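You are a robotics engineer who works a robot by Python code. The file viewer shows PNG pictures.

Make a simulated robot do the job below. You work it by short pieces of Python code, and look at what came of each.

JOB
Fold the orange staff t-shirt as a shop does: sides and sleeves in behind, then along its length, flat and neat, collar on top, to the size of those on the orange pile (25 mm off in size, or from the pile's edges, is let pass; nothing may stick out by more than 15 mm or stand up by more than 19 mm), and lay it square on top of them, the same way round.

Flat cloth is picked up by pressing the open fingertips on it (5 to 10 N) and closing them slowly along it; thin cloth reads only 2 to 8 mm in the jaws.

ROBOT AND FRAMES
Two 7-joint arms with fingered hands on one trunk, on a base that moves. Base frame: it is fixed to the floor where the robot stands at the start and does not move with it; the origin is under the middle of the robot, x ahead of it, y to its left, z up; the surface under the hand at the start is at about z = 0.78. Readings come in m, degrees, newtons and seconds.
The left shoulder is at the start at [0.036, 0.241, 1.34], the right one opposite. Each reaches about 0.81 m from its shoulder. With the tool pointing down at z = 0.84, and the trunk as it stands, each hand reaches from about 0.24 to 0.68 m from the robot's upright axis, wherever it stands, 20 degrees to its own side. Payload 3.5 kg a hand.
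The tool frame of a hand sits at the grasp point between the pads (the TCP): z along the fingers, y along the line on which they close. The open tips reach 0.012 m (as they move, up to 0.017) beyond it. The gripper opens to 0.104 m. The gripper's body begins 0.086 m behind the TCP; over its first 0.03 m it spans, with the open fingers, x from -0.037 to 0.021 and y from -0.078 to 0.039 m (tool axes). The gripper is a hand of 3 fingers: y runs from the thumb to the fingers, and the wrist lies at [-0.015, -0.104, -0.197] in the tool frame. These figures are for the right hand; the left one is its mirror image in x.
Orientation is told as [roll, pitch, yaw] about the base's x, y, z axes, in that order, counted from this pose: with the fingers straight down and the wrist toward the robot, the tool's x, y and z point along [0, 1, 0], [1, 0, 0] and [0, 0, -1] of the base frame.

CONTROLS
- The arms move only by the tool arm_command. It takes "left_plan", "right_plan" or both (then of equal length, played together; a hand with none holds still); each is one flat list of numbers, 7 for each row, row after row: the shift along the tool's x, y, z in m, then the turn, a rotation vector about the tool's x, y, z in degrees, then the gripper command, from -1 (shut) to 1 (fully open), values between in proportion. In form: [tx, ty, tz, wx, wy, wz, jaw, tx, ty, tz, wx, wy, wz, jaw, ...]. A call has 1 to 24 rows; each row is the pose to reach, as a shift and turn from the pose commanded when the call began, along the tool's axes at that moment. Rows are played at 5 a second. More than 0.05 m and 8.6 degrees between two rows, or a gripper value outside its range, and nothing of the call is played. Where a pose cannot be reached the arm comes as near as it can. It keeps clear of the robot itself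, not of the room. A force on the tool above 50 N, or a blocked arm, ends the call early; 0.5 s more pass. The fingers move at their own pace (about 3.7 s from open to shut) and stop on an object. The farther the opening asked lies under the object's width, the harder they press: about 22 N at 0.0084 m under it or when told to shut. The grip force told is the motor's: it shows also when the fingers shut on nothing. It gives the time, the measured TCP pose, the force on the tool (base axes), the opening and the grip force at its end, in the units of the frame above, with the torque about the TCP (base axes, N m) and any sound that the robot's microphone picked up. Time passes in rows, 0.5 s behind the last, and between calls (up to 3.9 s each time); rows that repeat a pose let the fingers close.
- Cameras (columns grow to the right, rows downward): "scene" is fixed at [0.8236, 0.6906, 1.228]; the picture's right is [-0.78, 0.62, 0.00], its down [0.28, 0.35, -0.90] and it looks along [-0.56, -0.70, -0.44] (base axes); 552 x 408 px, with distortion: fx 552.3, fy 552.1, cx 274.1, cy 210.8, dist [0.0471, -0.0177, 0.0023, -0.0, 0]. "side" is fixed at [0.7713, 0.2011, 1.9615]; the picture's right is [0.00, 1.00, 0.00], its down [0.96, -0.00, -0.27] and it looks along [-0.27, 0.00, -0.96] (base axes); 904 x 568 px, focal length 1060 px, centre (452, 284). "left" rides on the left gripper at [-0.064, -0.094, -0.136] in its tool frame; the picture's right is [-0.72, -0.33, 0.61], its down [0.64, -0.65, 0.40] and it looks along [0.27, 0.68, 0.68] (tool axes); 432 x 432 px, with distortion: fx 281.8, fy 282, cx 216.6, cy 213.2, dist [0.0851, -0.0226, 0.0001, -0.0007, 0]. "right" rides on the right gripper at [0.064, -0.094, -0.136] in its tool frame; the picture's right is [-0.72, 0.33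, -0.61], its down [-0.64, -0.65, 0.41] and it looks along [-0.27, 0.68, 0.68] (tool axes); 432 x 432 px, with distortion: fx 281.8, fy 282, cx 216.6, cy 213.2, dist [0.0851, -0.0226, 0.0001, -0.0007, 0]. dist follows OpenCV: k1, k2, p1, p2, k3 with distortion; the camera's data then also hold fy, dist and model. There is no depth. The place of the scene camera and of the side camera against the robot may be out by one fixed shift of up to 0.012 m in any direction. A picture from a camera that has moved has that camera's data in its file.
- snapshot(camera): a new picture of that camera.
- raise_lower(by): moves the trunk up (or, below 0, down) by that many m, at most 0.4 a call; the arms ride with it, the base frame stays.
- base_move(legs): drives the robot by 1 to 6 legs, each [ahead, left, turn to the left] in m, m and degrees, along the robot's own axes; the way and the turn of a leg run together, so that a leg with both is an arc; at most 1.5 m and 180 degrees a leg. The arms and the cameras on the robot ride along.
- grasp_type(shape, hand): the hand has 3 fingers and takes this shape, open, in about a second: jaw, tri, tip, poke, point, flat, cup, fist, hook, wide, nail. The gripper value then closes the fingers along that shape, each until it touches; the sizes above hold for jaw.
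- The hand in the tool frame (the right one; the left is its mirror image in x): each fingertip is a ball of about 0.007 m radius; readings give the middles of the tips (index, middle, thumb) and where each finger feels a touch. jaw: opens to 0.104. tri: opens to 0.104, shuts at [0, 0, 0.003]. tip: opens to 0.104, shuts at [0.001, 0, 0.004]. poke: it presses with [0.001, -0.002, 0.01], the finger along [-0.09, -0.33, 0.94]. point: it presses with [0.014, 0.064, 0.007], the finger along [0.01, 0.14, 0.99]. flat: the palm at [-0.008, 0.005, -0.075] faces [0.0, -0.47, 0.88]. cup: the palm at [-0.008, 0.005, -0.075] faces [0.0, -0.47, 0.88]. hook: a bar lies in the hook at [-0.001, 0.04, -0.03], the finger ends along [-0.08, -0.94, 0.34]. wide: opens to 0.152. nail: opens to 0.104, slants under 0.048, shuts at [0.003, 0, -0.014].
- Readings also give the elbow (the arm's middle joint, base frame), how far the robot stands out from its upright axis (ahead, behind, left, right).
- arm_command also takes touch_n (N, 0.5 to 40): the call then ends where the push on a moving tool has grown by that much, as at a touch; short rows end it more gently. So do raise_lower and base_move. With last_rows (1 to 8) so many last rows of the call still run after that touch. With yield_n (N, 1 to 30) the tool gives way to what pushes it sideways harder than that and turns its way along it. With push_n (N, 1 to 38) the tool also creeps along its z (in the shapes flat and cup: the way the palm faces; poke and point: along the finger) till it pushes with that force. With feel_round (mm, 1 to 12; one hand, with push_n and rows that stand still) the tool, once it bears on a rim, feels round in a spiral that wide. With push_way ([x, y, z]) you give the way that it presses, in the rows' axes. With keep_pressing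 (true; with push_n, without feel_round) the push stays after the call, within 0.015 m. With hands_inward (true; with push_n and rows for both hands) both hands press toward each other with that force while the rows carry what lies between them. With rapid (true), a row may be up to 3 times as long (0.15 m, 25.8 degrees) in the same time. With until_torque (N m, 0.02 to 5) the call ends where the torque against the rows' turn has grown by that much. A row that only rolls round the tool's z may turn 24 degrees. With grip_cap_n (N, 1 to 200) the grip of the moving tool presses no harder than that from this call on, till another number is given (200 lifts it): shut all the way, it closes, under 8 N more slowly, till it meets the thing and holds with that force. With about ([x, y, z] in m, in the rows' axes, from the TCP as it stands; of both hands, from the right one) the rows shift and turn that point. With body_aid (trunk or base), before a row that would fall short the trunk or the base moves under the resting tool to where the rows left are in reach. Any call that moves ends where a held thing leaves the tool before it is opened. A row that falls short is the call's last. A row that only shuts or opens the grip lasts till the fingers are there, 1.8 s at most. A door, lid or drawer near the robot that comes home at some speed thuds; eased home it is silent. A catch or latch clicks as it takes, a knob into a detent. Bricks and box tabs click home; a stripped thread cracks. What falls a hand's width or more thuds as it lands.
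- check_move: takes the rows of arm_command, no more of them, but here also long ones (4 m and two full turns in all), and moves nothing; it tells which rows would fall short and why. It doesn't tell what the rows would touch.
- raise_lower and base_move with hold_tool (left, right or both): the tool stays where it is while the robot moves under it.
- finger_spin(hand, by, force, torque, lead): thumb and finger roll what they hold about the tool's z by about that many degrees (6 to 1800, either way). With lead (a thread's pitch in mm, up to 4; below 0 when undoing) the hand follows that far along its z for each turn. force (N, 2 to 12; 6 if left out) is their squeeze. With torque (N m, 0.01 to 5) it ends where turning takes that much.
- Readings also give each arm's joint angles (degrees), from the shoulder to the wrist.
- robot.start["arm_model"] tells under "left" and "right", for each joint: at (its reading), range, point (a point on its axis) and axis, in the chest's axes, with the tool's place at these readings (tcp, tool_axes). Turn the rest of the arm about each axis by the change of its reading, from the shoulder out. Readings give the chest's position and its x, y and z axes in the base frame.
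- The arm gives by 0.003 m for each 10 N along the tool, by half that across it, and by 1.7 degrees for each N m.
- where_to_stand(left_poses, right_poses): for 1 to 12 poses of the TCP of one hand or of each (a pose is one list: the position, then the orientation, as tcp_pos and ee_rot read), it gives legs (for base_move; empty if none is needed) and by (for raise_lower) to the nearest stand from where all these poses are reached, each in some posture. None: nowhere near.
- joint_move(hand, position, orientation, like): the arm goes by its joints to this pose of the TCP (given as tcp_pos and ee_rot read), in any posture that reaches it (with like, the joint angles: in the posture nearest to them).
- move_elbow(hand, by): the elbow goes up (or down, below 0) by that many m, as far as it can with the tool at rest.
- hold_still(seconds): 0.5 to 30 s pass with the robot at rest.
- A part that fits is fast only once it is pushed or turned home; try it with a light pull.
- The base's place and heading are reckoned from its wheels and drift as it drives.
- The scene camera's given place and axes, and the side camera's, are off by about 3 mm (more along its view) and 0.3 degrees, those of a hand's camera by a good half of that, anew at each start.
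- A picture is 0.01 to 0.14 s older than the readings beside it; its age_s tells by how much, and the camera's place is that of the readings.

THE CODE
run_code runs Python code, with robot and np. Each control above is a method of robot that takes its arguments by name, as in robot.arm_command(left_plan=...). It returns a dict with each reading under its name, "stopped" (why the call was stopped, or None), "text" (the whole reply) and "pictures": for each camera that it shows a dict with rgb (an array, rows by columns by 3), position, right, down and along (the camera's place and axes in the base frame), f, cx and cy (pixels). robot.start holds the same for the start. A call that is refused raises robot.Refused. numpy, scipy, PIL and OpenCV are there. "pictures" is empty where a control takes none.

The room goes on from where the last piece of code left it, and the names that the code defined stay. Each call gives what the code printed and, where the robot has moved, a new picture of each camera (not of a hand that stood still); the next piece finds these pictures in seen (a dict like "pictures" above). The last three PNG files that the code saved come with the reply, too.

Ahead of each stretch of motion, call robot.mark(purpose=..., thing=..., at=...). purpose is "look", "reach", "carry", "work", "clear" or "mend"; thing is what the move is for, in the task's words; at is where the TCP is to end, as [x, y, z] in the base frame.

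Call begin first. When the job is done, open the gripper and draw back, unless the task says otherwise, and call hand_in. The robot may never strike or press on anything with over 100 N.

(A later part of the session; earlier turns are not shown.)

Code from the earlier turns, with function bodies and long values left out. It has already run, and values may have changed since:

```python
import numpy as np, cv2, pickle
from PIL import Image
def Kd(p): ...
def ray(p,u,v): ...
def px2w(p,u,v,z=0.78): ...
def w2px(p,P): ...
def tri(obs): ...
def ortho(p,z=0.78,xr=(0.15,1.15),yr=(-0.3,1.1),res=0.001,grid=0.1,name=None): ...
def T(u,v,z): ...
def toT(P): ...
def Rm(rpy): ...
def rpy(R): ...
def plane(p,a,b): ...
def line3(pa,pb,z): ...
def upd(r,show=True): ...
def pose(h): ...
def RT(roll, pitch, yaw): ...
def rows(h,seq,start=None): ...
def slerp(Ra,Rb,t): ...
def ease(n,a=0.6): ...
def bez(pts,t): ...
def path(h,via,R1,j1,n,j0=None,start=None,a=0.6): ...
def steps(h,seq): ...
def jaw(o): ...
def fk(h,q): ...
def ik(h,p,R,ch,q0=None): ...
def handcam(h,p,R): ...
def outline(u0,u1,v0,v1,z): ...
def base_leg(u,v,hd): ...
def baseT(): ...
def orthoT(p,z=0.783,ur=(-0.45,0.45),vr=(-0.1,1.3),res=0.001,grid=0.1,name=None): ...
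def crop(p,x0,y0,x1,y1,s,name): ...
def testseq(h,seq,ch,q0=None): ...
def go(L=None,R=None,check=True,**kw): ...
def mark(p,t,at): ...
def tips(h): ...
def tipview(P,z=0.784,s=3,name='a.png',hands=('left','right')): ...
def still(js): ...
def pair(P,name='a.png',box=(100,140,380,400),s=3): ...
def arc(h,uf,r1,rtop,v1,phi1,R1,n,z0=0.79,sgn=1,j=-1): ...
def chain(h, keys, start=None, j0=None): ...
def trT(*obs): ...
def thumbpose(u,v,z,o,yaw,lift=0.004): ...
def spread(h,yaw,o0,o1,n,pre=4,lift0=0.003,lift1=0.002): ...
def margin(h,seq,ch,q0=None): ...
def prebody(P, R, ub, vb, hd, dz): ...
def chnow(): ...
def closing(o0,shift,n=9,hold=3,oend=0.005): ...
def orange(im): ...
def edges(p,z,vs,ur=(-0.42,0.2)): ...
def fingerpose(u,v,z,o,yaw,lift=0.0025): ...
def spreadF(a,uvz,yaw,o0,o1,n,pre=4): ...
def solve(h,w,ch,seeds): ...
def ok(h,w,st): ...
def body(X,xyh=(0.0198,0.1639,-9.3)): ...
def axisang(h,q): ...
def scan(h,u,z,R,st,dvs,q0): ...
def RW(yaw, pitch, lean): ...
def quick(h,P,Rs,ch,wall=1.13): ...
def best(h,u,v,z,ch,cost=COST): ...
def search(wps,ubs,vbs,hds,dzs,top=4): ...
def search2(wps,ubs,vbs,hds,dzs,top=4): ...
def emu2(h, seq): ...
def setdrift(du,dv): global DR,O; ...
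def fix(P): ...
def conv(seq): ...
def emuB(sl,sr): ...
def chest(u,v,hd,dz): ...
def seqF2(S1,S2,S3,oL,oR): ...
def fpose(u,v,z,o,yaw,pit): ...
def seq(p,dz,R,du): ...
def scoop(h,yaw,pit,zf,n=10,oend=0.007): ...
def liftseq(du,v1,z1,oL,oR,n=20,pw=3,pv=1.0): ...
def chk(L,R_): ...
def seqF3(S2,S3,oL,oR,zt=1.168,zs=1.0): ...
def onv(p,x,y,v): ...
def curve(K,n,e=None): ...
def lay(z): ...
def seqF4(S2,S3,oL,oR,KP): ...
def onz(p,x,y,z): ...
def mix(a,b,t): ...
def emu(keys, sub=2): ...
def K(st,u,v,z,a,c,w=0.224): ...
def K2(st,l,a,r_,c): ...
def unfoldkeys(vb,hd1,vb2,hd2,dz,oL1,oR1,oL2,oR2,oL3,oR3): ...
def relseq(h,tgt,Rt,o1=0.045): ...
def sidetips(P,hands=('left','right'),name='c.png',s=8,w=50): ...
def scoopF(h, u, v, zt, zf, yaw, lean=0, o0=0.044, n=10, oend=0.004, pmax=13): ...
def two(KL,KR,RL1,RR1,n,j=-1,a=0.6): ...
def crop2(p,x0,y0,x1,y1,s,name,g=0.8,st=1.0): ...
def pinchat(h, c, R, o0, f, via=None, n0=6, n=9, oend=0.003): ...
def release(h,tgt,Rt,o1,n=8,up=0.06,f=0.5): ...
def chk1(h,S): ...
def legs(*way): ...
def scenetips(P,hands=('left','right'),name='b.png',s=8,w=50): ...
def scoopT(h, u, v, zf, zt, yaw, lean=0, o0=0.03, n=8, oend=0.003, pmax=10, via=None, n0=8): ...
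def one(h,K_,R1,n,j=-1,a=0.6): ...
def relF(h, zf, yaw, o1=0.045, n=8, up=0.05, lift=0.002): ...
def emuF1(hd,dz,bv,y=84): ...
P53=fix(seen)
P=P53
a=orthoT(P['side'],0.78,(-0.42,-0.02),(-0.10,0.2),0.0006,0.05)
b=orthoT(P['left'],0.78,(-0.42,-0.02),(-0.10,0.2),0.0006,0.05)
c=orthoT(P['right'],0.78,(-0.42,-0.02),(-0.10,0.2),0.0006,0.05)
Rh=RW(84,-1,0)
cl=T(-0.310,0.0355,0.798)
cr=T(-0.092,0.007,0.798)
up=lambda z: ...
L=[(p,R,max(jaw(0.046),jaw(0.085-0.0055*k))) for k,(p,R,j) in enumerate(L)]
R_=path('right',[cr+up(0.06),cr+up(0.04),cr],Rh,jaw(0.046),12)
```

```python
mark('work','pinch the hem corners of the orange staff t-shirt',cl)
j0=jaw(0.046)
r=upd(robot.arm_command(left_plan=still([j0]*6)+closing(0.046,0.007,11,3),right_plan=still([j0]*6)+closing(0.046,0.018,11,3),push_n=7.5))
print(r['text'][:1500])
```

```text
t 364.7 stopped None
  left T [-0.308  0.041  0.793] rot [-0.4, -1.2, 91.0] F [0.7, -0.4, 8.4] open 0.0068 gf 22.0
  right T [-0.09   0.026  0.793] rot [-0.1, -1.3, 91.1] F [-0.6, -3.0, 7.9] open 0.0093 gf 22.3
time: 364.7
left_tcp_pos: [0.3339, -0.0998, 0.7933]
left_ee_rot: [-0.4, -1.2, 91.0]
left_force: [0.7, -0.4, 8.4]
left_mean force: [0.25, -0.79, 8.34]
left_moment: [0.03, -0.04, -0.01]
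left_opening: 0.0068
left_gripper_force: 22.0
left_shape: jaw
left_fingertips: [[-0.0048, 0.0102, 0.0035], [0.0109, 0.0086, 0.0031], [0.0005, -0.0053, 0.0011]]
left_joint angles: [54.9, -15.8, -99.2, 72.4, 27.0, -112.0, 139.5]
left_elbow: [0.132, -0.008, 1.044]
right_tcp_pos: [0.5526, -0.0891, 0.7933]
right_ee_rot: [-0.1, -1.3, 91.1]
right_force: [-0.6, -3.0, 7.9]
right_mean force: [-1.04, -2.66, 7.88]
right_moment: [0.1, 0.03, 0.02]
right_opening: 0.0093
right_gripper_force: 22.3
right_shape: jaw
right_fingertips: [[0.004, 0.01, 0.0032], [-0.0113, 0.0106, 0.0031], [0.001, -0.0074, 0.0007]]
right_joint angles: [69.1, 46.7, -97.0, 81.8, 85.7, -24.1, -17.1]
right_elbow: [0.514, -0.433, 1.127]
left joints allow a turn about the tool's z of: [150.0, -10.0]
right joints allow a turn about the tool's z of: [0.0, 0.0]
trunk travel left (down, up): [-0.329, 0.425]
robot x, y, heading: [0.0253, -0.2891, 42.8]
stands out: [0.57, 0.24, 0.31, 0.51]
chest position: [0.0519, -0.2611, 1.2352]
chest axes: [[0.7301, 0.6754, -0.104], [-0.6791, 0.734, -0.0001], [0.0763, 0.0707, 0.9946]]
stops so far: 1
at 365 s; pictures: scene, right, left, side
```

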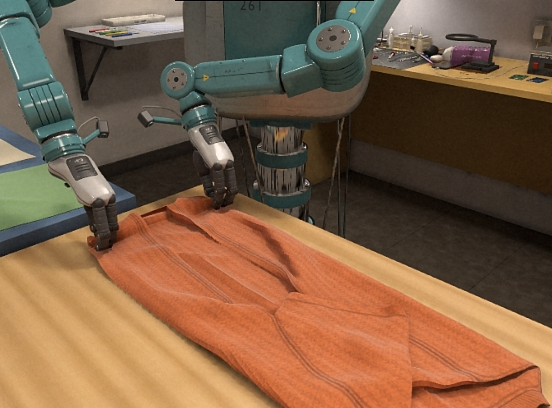

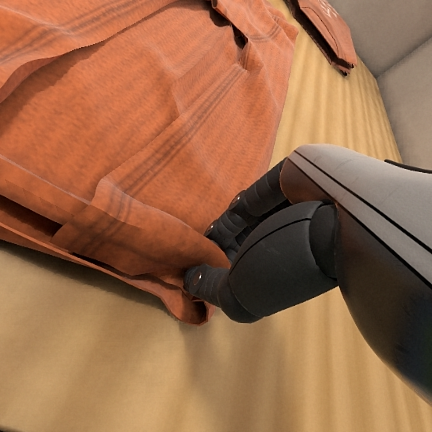

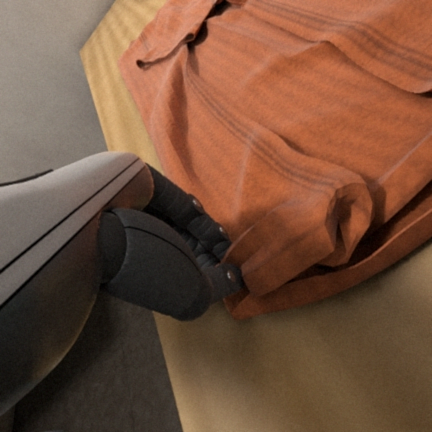

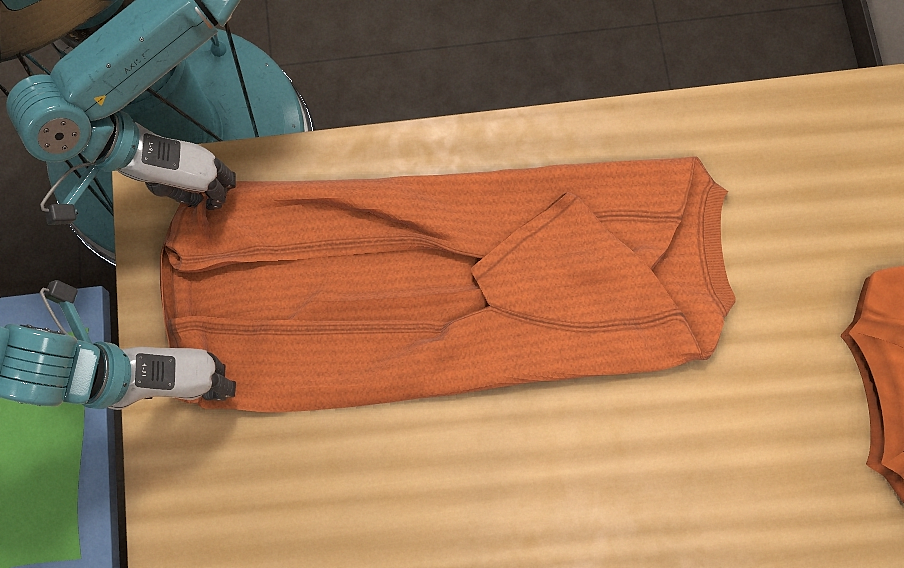

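```python
L,R_=two([(-0.305,0.052,0.835),(-0.298,0.095,0.91),(-0.292,0.17,0.965)],[(-0.087,0.037,0.835),(-0.080,0.078,0.91),(-0.074,0.152,0.965)],RW(84,3,0),RW(82,0,2),11)
print(steps('left',L),steps('right',R_))
mark('work','fold the orange staff t-shirt along its length',T(-0.283,0.555,0.81))
go(L,R_)
```

```text
(np.float64(0.027), np.float64(0.5)) (np.float64(0.027), np.float64(0.4))
t 368.0 stopped None
  left T [-0.292  0.172  0.96 ] rot [0.4, 3.4, 90.8] F [0.6, 0.3, -0.7] open 0.0047 gf 22.0
  right T [-0.073  0.154  0.961] rot [-1.9, -0.2, 89.1] F [-0.4, -0.5, -0.3] open 0.0056 gf 22.3
at 368 s; pictures: scene, right, left, side
```

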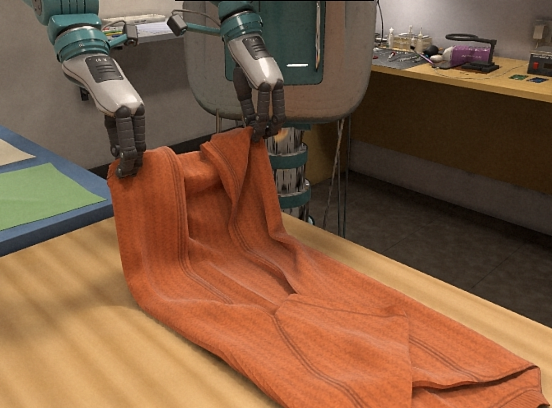

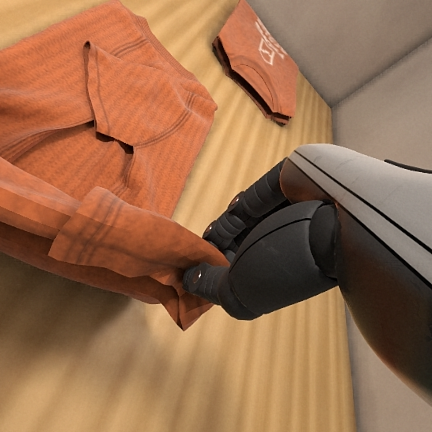

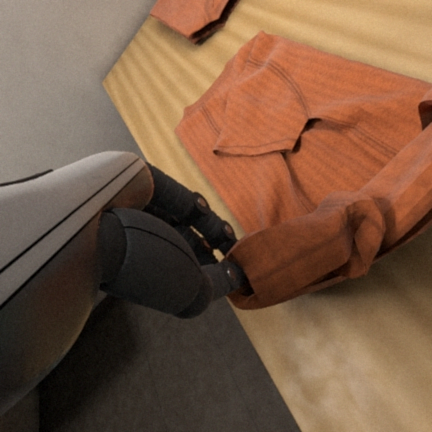

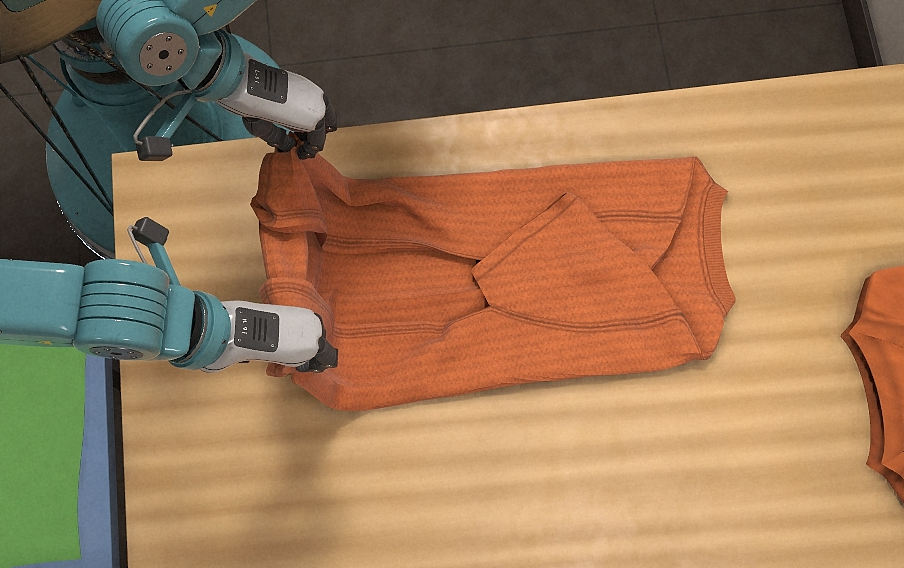

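```python
P54=fix(seen);P=P54
crop2(P['scene'],90,110,340,370,5,'a.png')
crop2(P['side'],230,120,520,430,4,'b.png')
```

```text
at 368 s; pictures: a.png, b.png
```

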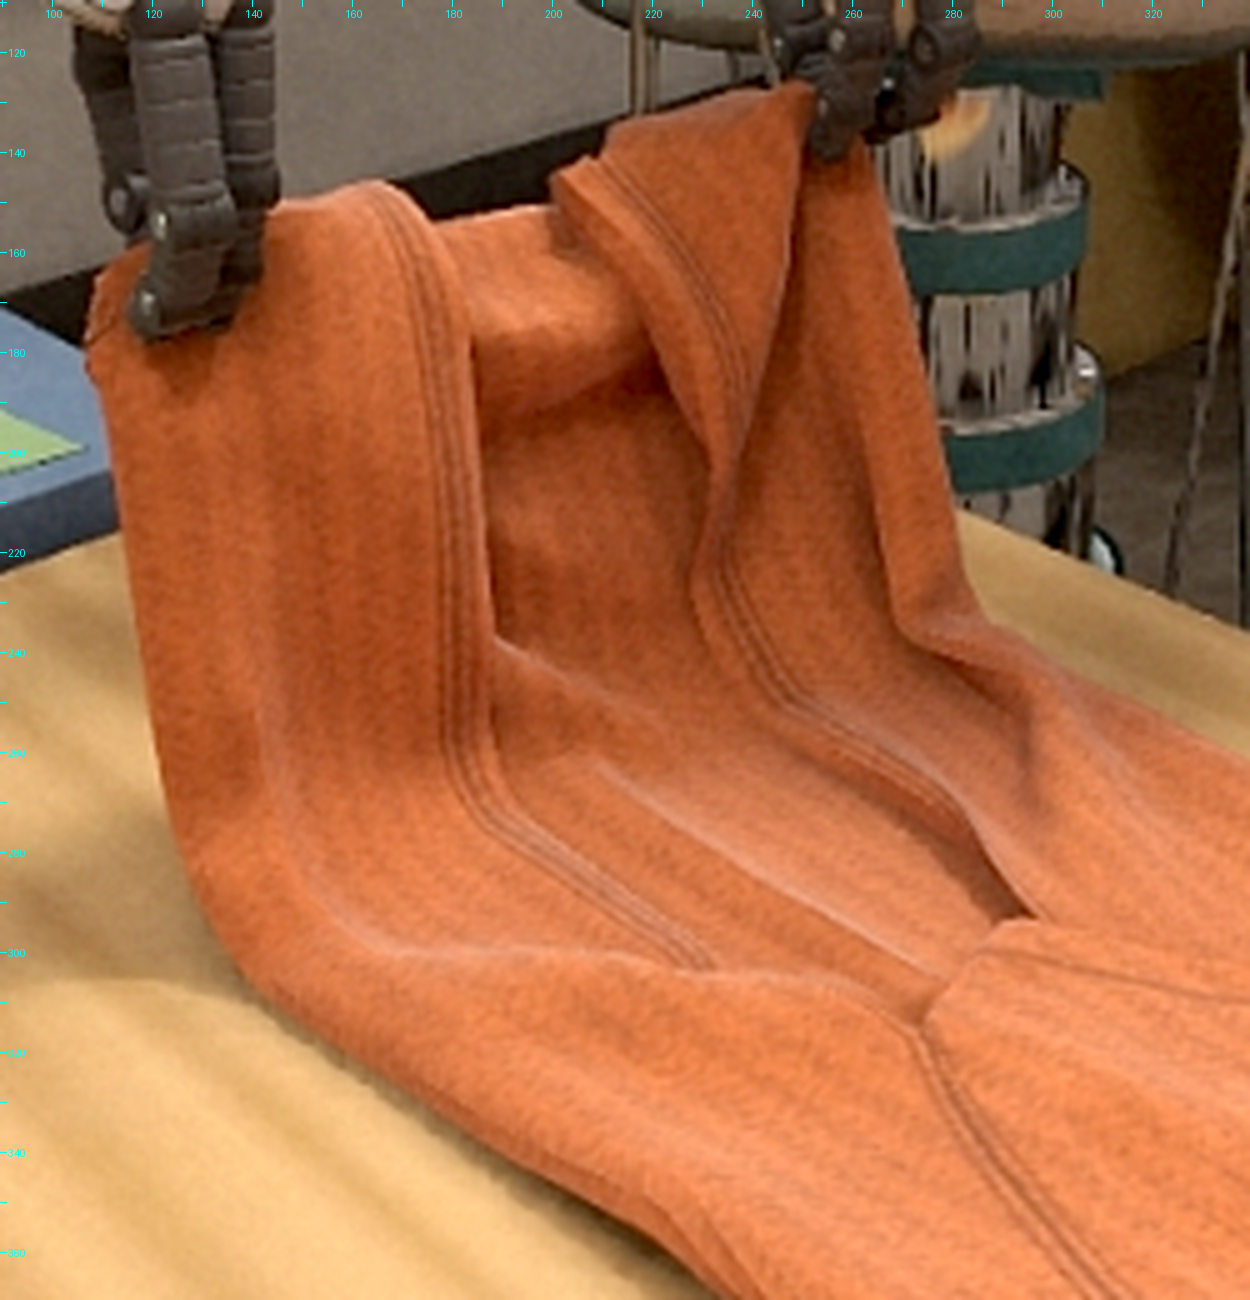

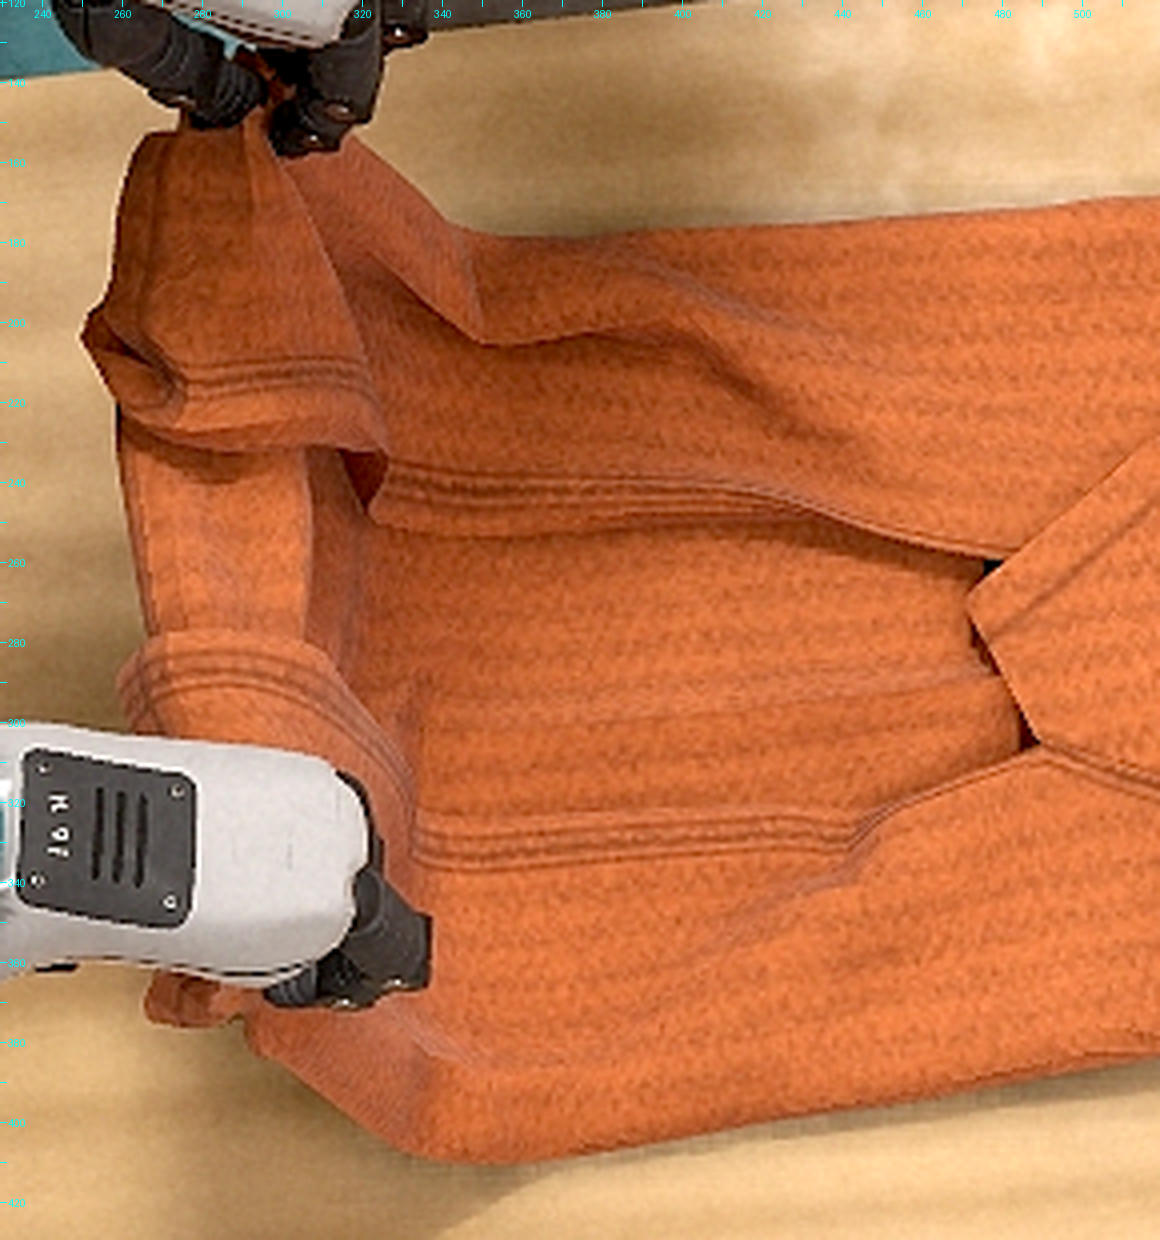

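```python
def emuF2(bu,bv,hd,dz=-0.11):
    s0=(-0.629,0.187,35.8,-0.11);s1=(bu,bv,hd,dz);s3=(-0.59,0.755,38,dz)
    keys=[K2(s0,(-0.283,0.472,0.96),(84,3,0),(-0.064,0.454,0.96),(82,0,2)),
      K2(s1,(-0.283,0.472,0.96),(84,3,0),(-0.064,0.454,0.96),(82,0,2)),
      K2(s1,(-0.283,0.555,0.81),(86,15,0),(-0.065,0.536,0.81),(86,15,0)),
      K2(s1,(-0.28,0.50,0.80),(86,-3,0),(-0.065,0.48,0.80),(86,-3,0)),
      K2(s1,(-0.275,0.60,0.79),(84,-1,0),(-0.072,0.58,0.79),(84,-1,0)),
      K2(s1,(-0.23,0.62,0.97),(82,5,0),(-0.02,0.60,0.97),(80,-8,5)),
      K2(s1,(-0.10,1.125-0.755+bv,1.15),(80,10,8),(0.11,1.115-0.755+bv,1.15),(72,-20,14)),
      K2(s3,(-0.10,1.125,1.15),(80,10,8),(0.11,1.115,1.15),(72,-20,14))]
    return emu(keys,3)
for a in ((-0.595,0.36,38),(-0.61,0.36,38),(-0.60,0.32,38),(-0.595,0.40,38)):
    print(a,emuF2(*a),'\n')
```

```text
(-0.595, 0.36, 38) every row is in reach 

(-0.61, 0.36, 38) every row is in reach 

(-0.6, 0.32, 38) every row is in reach 

(-0.595, 0.4, 38) left hand would fall short: row 3, 4, 9 (row 3: joint 2, 6 at its end (1 is at the shoulder); short by 0.03 m and 0.0 degrees; another posture of the arm reaches the last pose; with body_aid the robot
at 368 s; pictures: scene, side
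```

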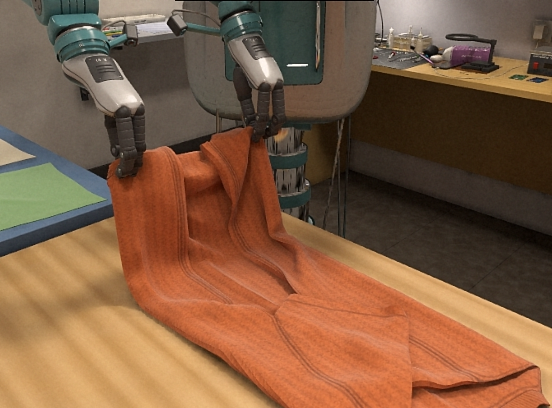

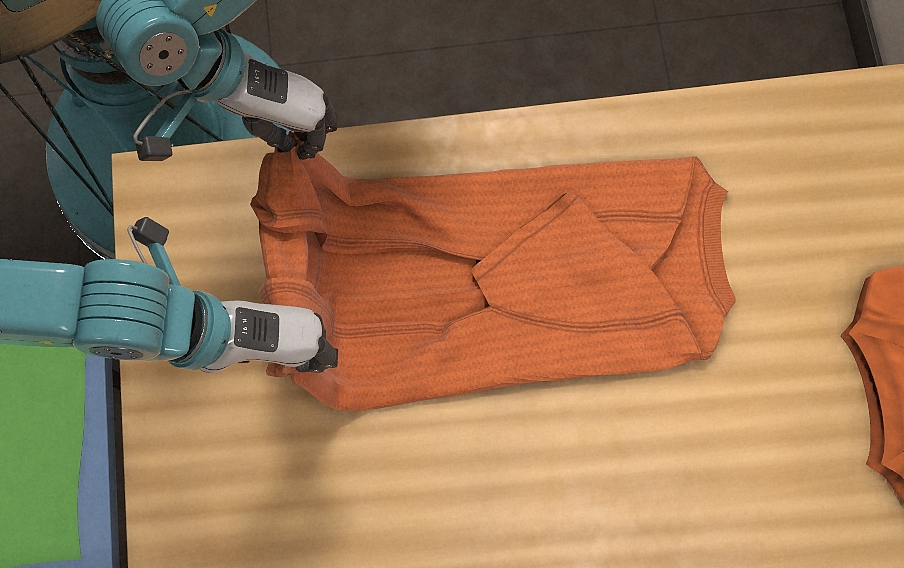

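```python
b,hd=baseT()
r=upd(robot.base_move(legs=legs((b[0]+0.008,b[1]+0.285,hd))));print(baseT())
if not r['stopped']:
    r=upd(robot.base_move(legs=legs((-0.60,0.33,38)),hold_tool='both'));print(baseT())
```

```text
t 370.5 stopped None
  left T [-0.281  0.458  0.96 ] rot [0.4, 3.4, 90.7] F [0.1, -0.3, -0.7] open 0.0047 gf 21.6
  right T [-0.063  0.439  0.96 ] rot [-1.9, -0.1, 89.0] F [0.3, 0.5, -0.4] open 0.0056 gf 22.3
(array([-0.626,  0.182]), np.float64(35.6))
t 374.5 stopped None
  left T [-0.28   0.458  0.96 ] rot [0.4, 3.2, 90.4] F [0.0, 0.2, -0.4] open 0.0047 gf 21.9
  right T [-0.062  0.439  0.96 ] rot [-1.9, -0.1, 89.1] F [0.2, 0.3, -0.7] open 0.0056 gf 22.4
(array([-0.601,  0.326]), np.float64(37.8))
at 375 s; pictures: scene, right, left, side
```

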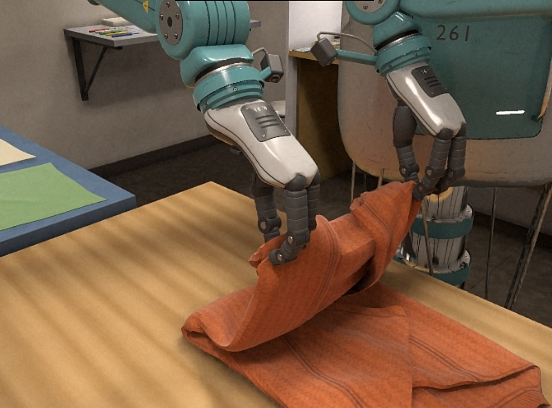

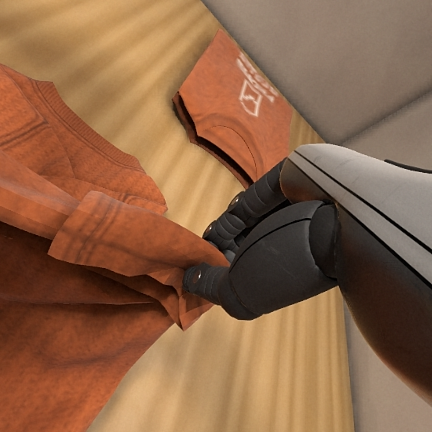

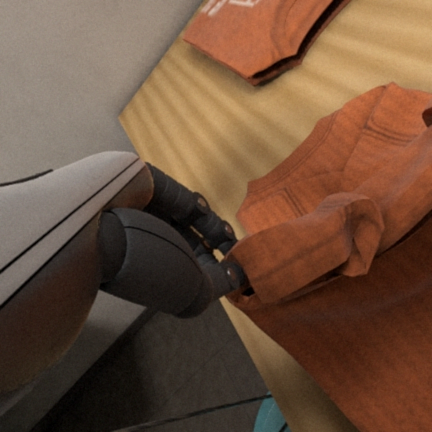

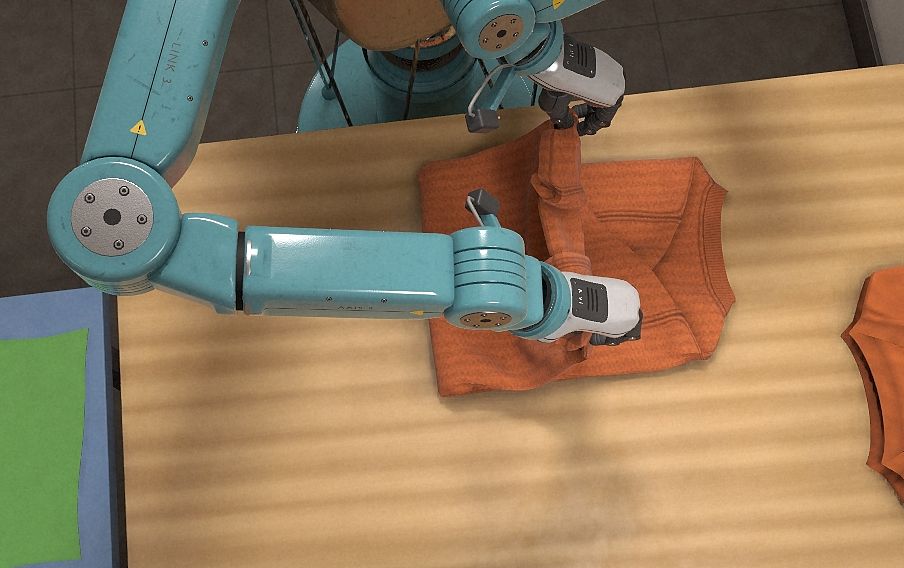

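```python
P55=fix(seen);P=P55
orthoT(P['side'],0.788,(-0.40,0.02),(0.22,0.72),0.0005,0.05,'a.png')
scenetips(P,name='b.png')
print('near collar tip: left cam',onz(P['left'],247.5,181,0.784),'side',onz(P['side'],728,190.5,0.784))
print('far shoulder: left cam',onz(P['left'],391,84,0.786),'right cam',onz(P['right'],165,200,0.786),'side',onz(P['side'],709,358,0.786))
print('near shoulder: right cam',onz(P['right'],0,66,0.786))
print('fold far corner',trT((P['side'],441,396),(P['scene'],182,332)))
a=orthoT(P['side'],0.784,(-0.35,0.2),(0.5,0.9),0.001,0.05)
b=orthoT(P['left'],0.784,(-0.35,0.2),(0.5,0.9),0.001,0.05)
c=orthoT(P['right'],0.784,(-0.35,0.2),(0.5,0.9),0.001,0.05)
Image.fromarray(np.hstack([a,b,c])).resize((1800,825),Image.LANCZOS).save('c.png')
```

```text
near collar tip: left cam [-0.242  0.662  0.784] side [-0.248  0.661  0.784]
far shoulder: left cam [-0.045  0.597  0.786] right cam [-0.054  0.607  0.786] side [-0.052  0.601  0.786]
near shoulder: right cam [-0.284  0.627  0.786]
fold far corner (array([-0.045,  0.295,  0.788]), array([0., 0.]))
at 375 s; pictures: a.png, b.png, c.png
```

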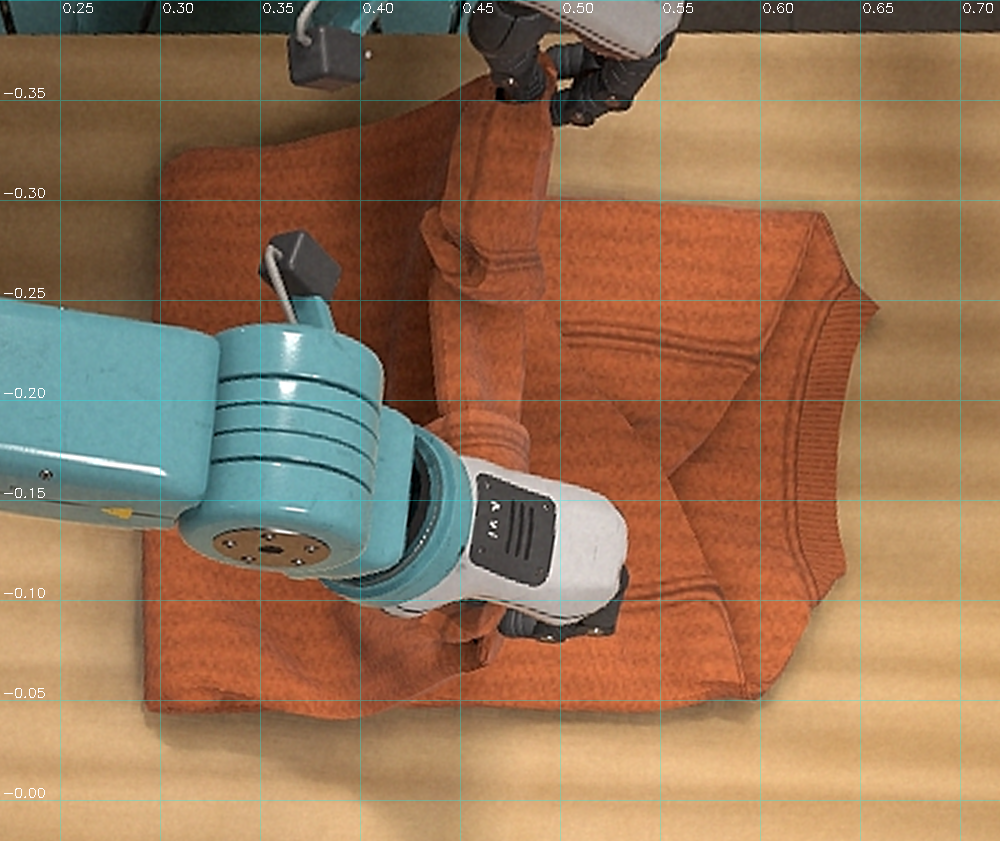

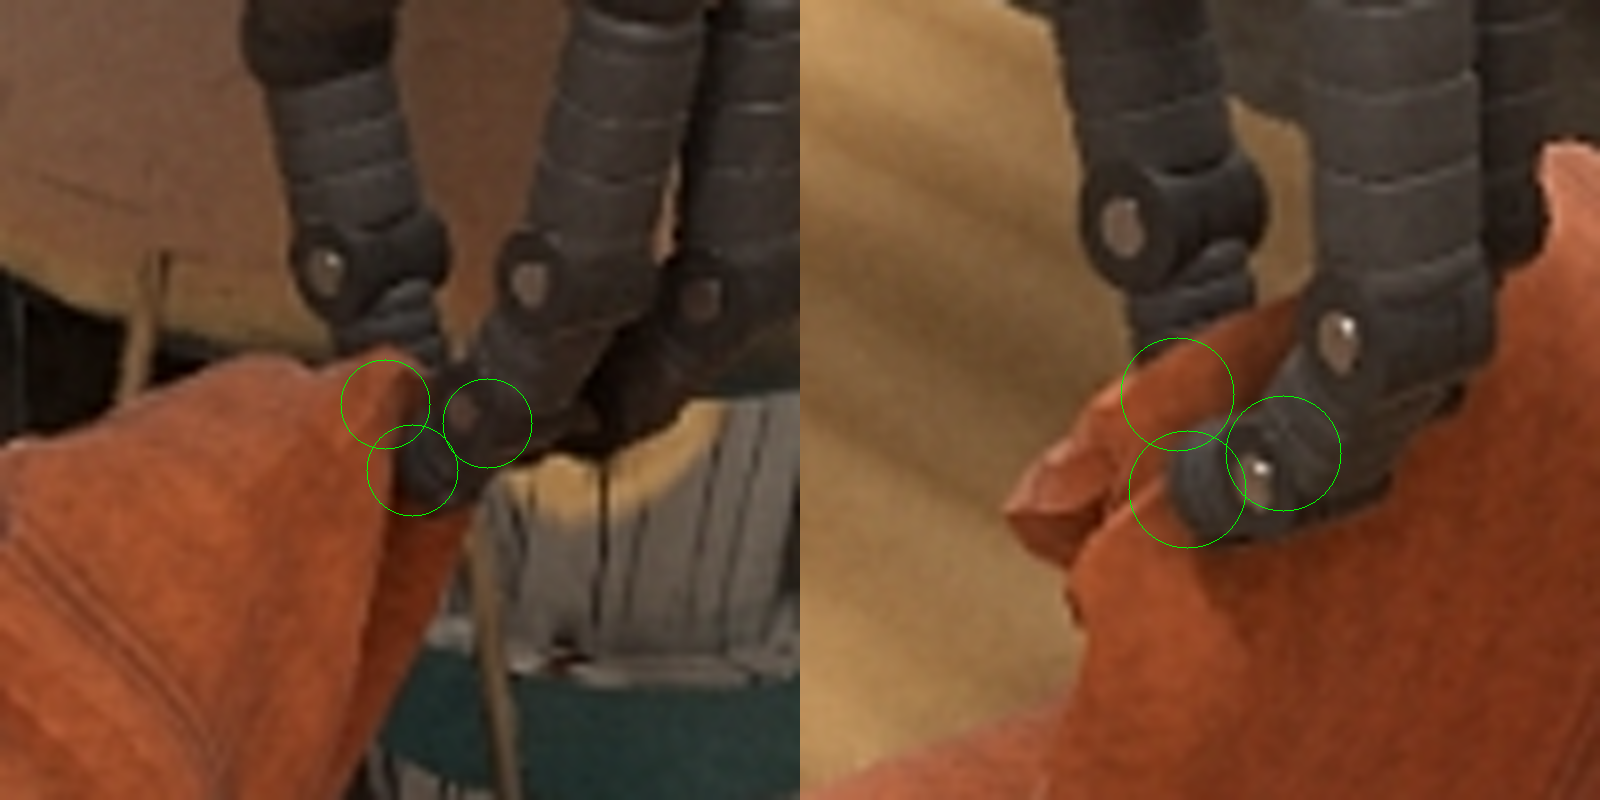

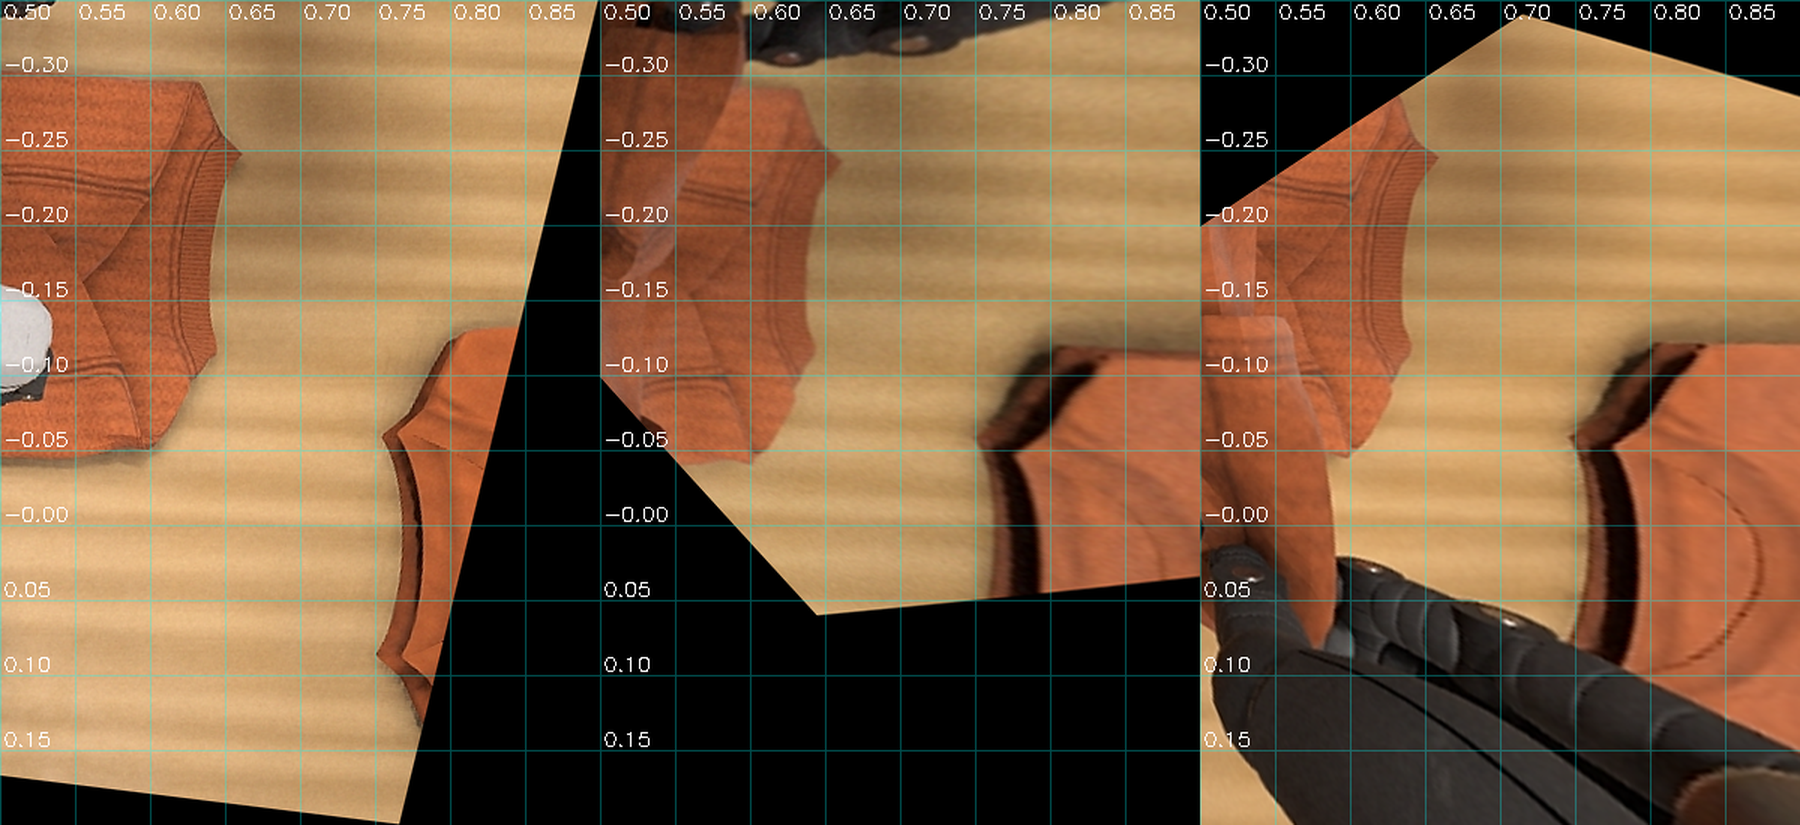

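```python
setdrift(-0.0055,-0.005)
L,R_=two([(-0.285,0.515,0.90),(-0.285,0.547,0.84),(-0.285,0.556,0.809)],[(-0.066,0.497,0.90),(-0.066,0.529,0.84),(-0.066,0.538,0.809)],RW(85,16,0),RW(85,16,0),11)
print(steps('left',L),steps('right',R_))
go(L,R_)
```

```text
(np.float64(0.022), np.float64(1.6)) (np.float64(0.022), np.float64(2.0))
t 377.6 stopped None
  left T [-0.285  0.556  0.809] rot [0.0, 15.8, 92.2] F [0.5, 0.4, 0.8] open 0.004 gf 22.0
  right T [-0.066  0.538  0.81 ] rot [-0.1, 15.8, 91.7] F [0.7, 0.8, 0.9] open 0.0056 gf 21.5
at 378 s; pictures: scene, right, left, side
```

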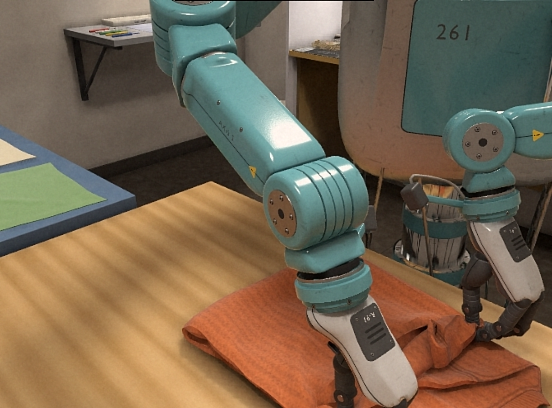

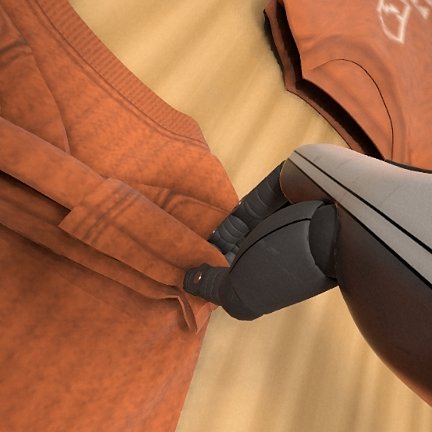

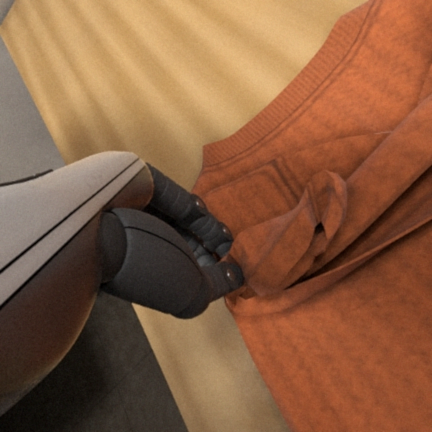

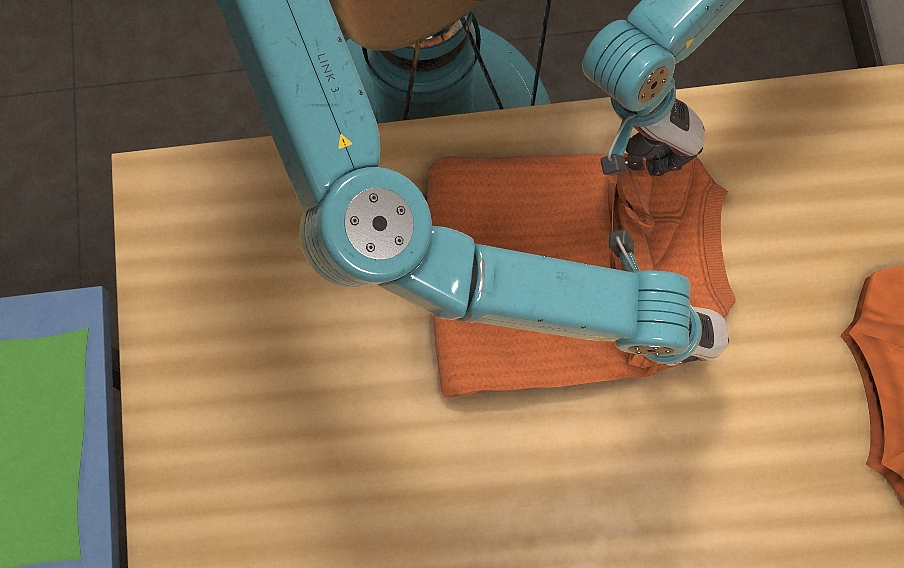

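```python
P56=fix(seen);P=P56
orthoT(P['side'],0.792,(-0.40,0.02),(0.22,0.72),0.0005,0.05,'a.png')
a=orthoT(P['left'],0.795,(-0.35,0.0),(0.42,0.70),0.0005,0.05)
b=orthoT(P['right'],0.795,(-0.35,0.0),(0.42,0.70),0.0005,0.05)
Image.fromarray(np.hstack([a,b])).save('b.png')
crop2(P['scene'],330,260,552,408,6,'c.png')
```

```text
at 378 s; pictures: a.png, b.png, c.png
```

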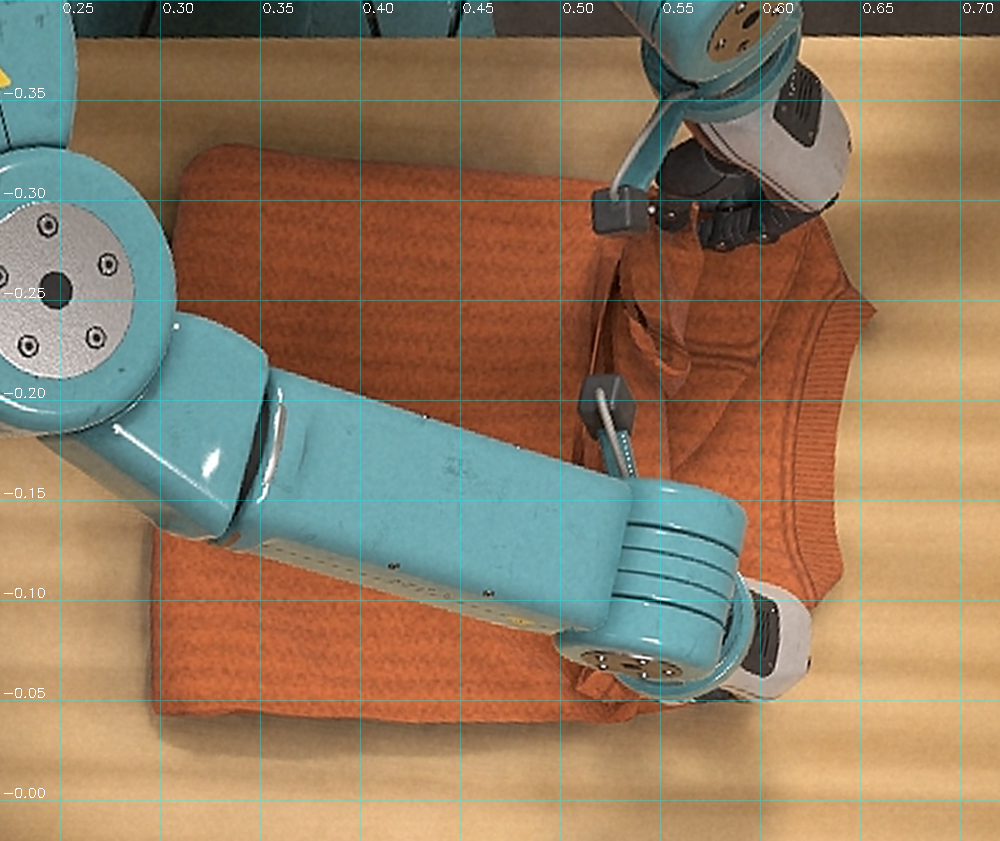

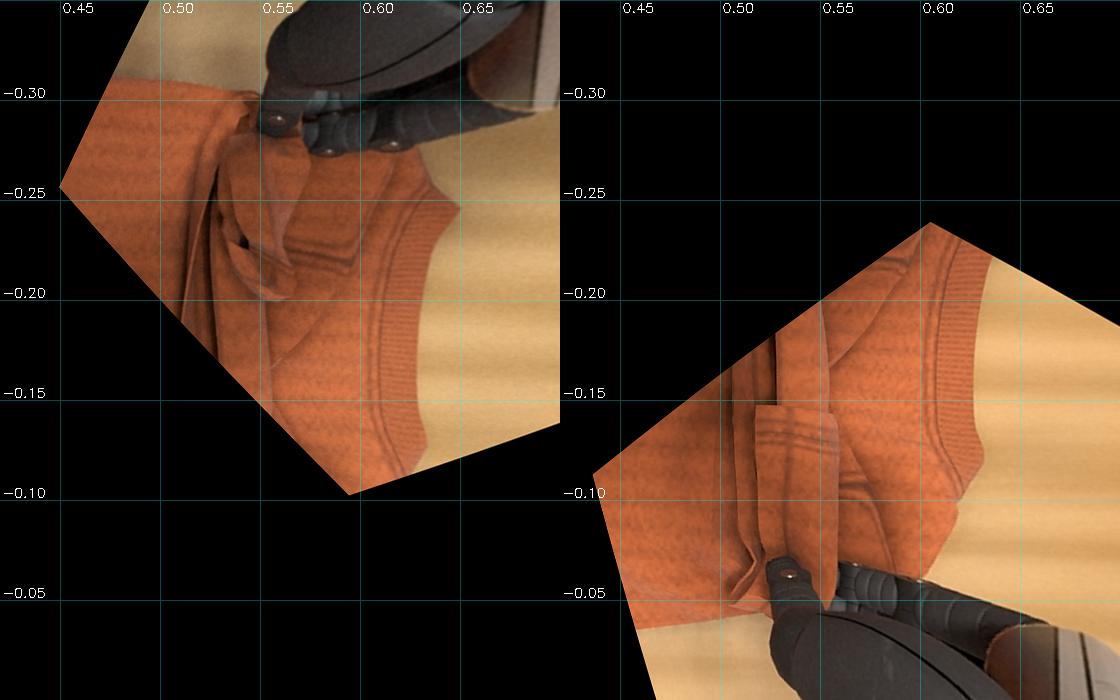

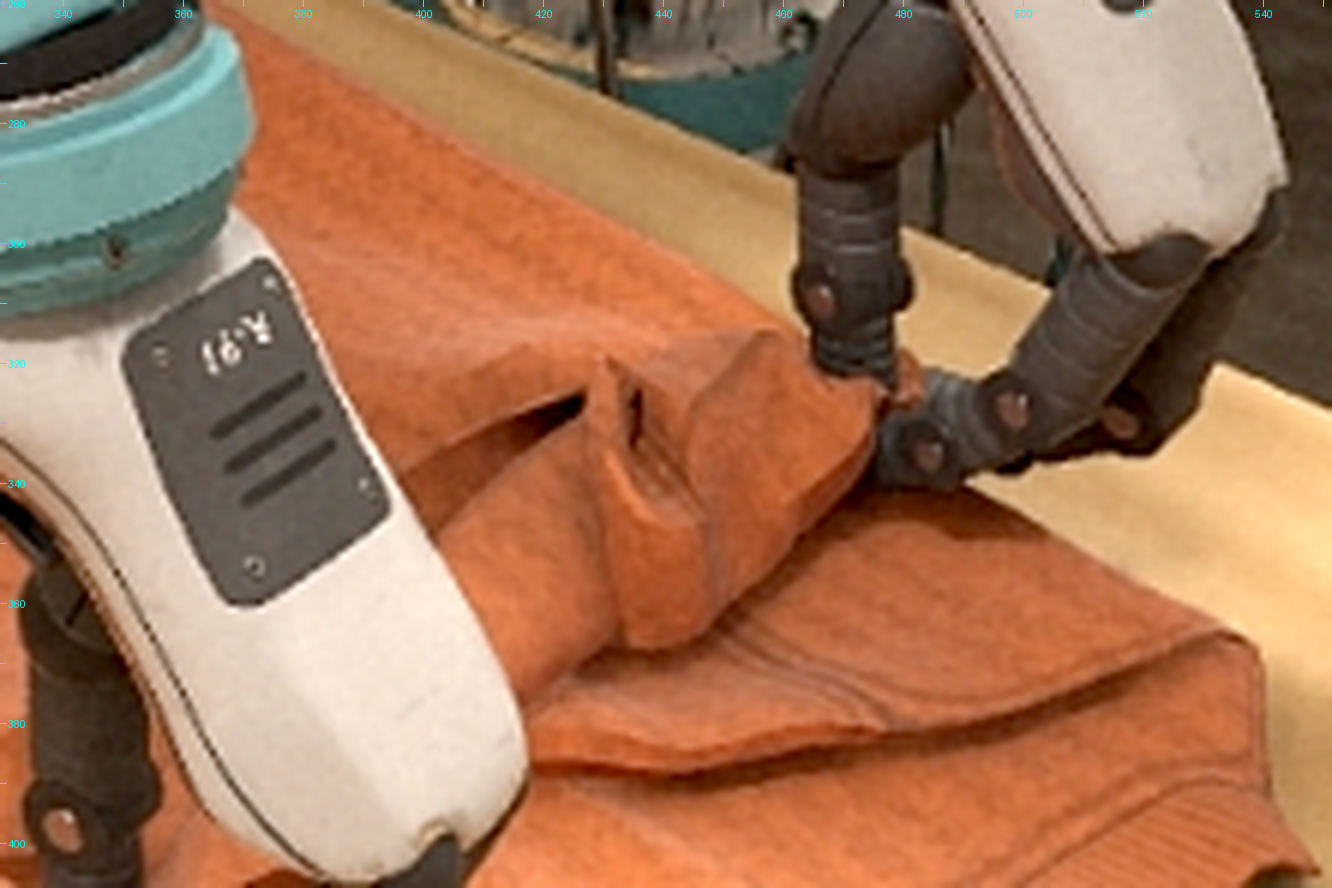

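```python
def relFwd(h,tgt,Rt,o1,n=8):
    p,R=pose(h);out=[];y=R[:,1].copy();y[2]=0;y/=np.linalg.norm(y)
    for k,o in enumerate((0.012,0.018,0.024,0.03)):
        out.append((p+y*(o-0.005)/2+up(0.0012*(k+1)),R,jaw(o)))
    q=out[-1][0]
    return out+path(h,[q+up(0.065),tgt+up(0.01),tgt],Rt,jaw(o1),n,j0=jaw(0.03),start=(q,R))
L=relFwd('left',T(-0.265,0.475,0.85),RW(85,0,0),0.02)
R_=relFwd('right',T(-0.085,0.465,0.85),RW(85,0,0),0.02)
print(steps('left',L),steps('right',R_))
mark('work','smooth the hem of the orange staff t-shirt',T(-0.265,0.475,0.80))
go(L,R_)
```

```text
(np.float64(0.024), np.float64(2.6)) (np.float64(0.022), np.float64(2.6))
t 382.1 stopped None
  left T [-0.265  0.475  0.85 ] rot [0.0, 0.0, 91.8] F [-0.2, 0.2, 0.1] open 0.0201 gf 0.1
  right T [-0.084  0.465  0.85 ] rot [0.1, 0.1, 92.1] F [0.2, 0.3, 0.4] open 0.0211 gf 0.1
at 382 s; pictures: scene, right, left, side
```

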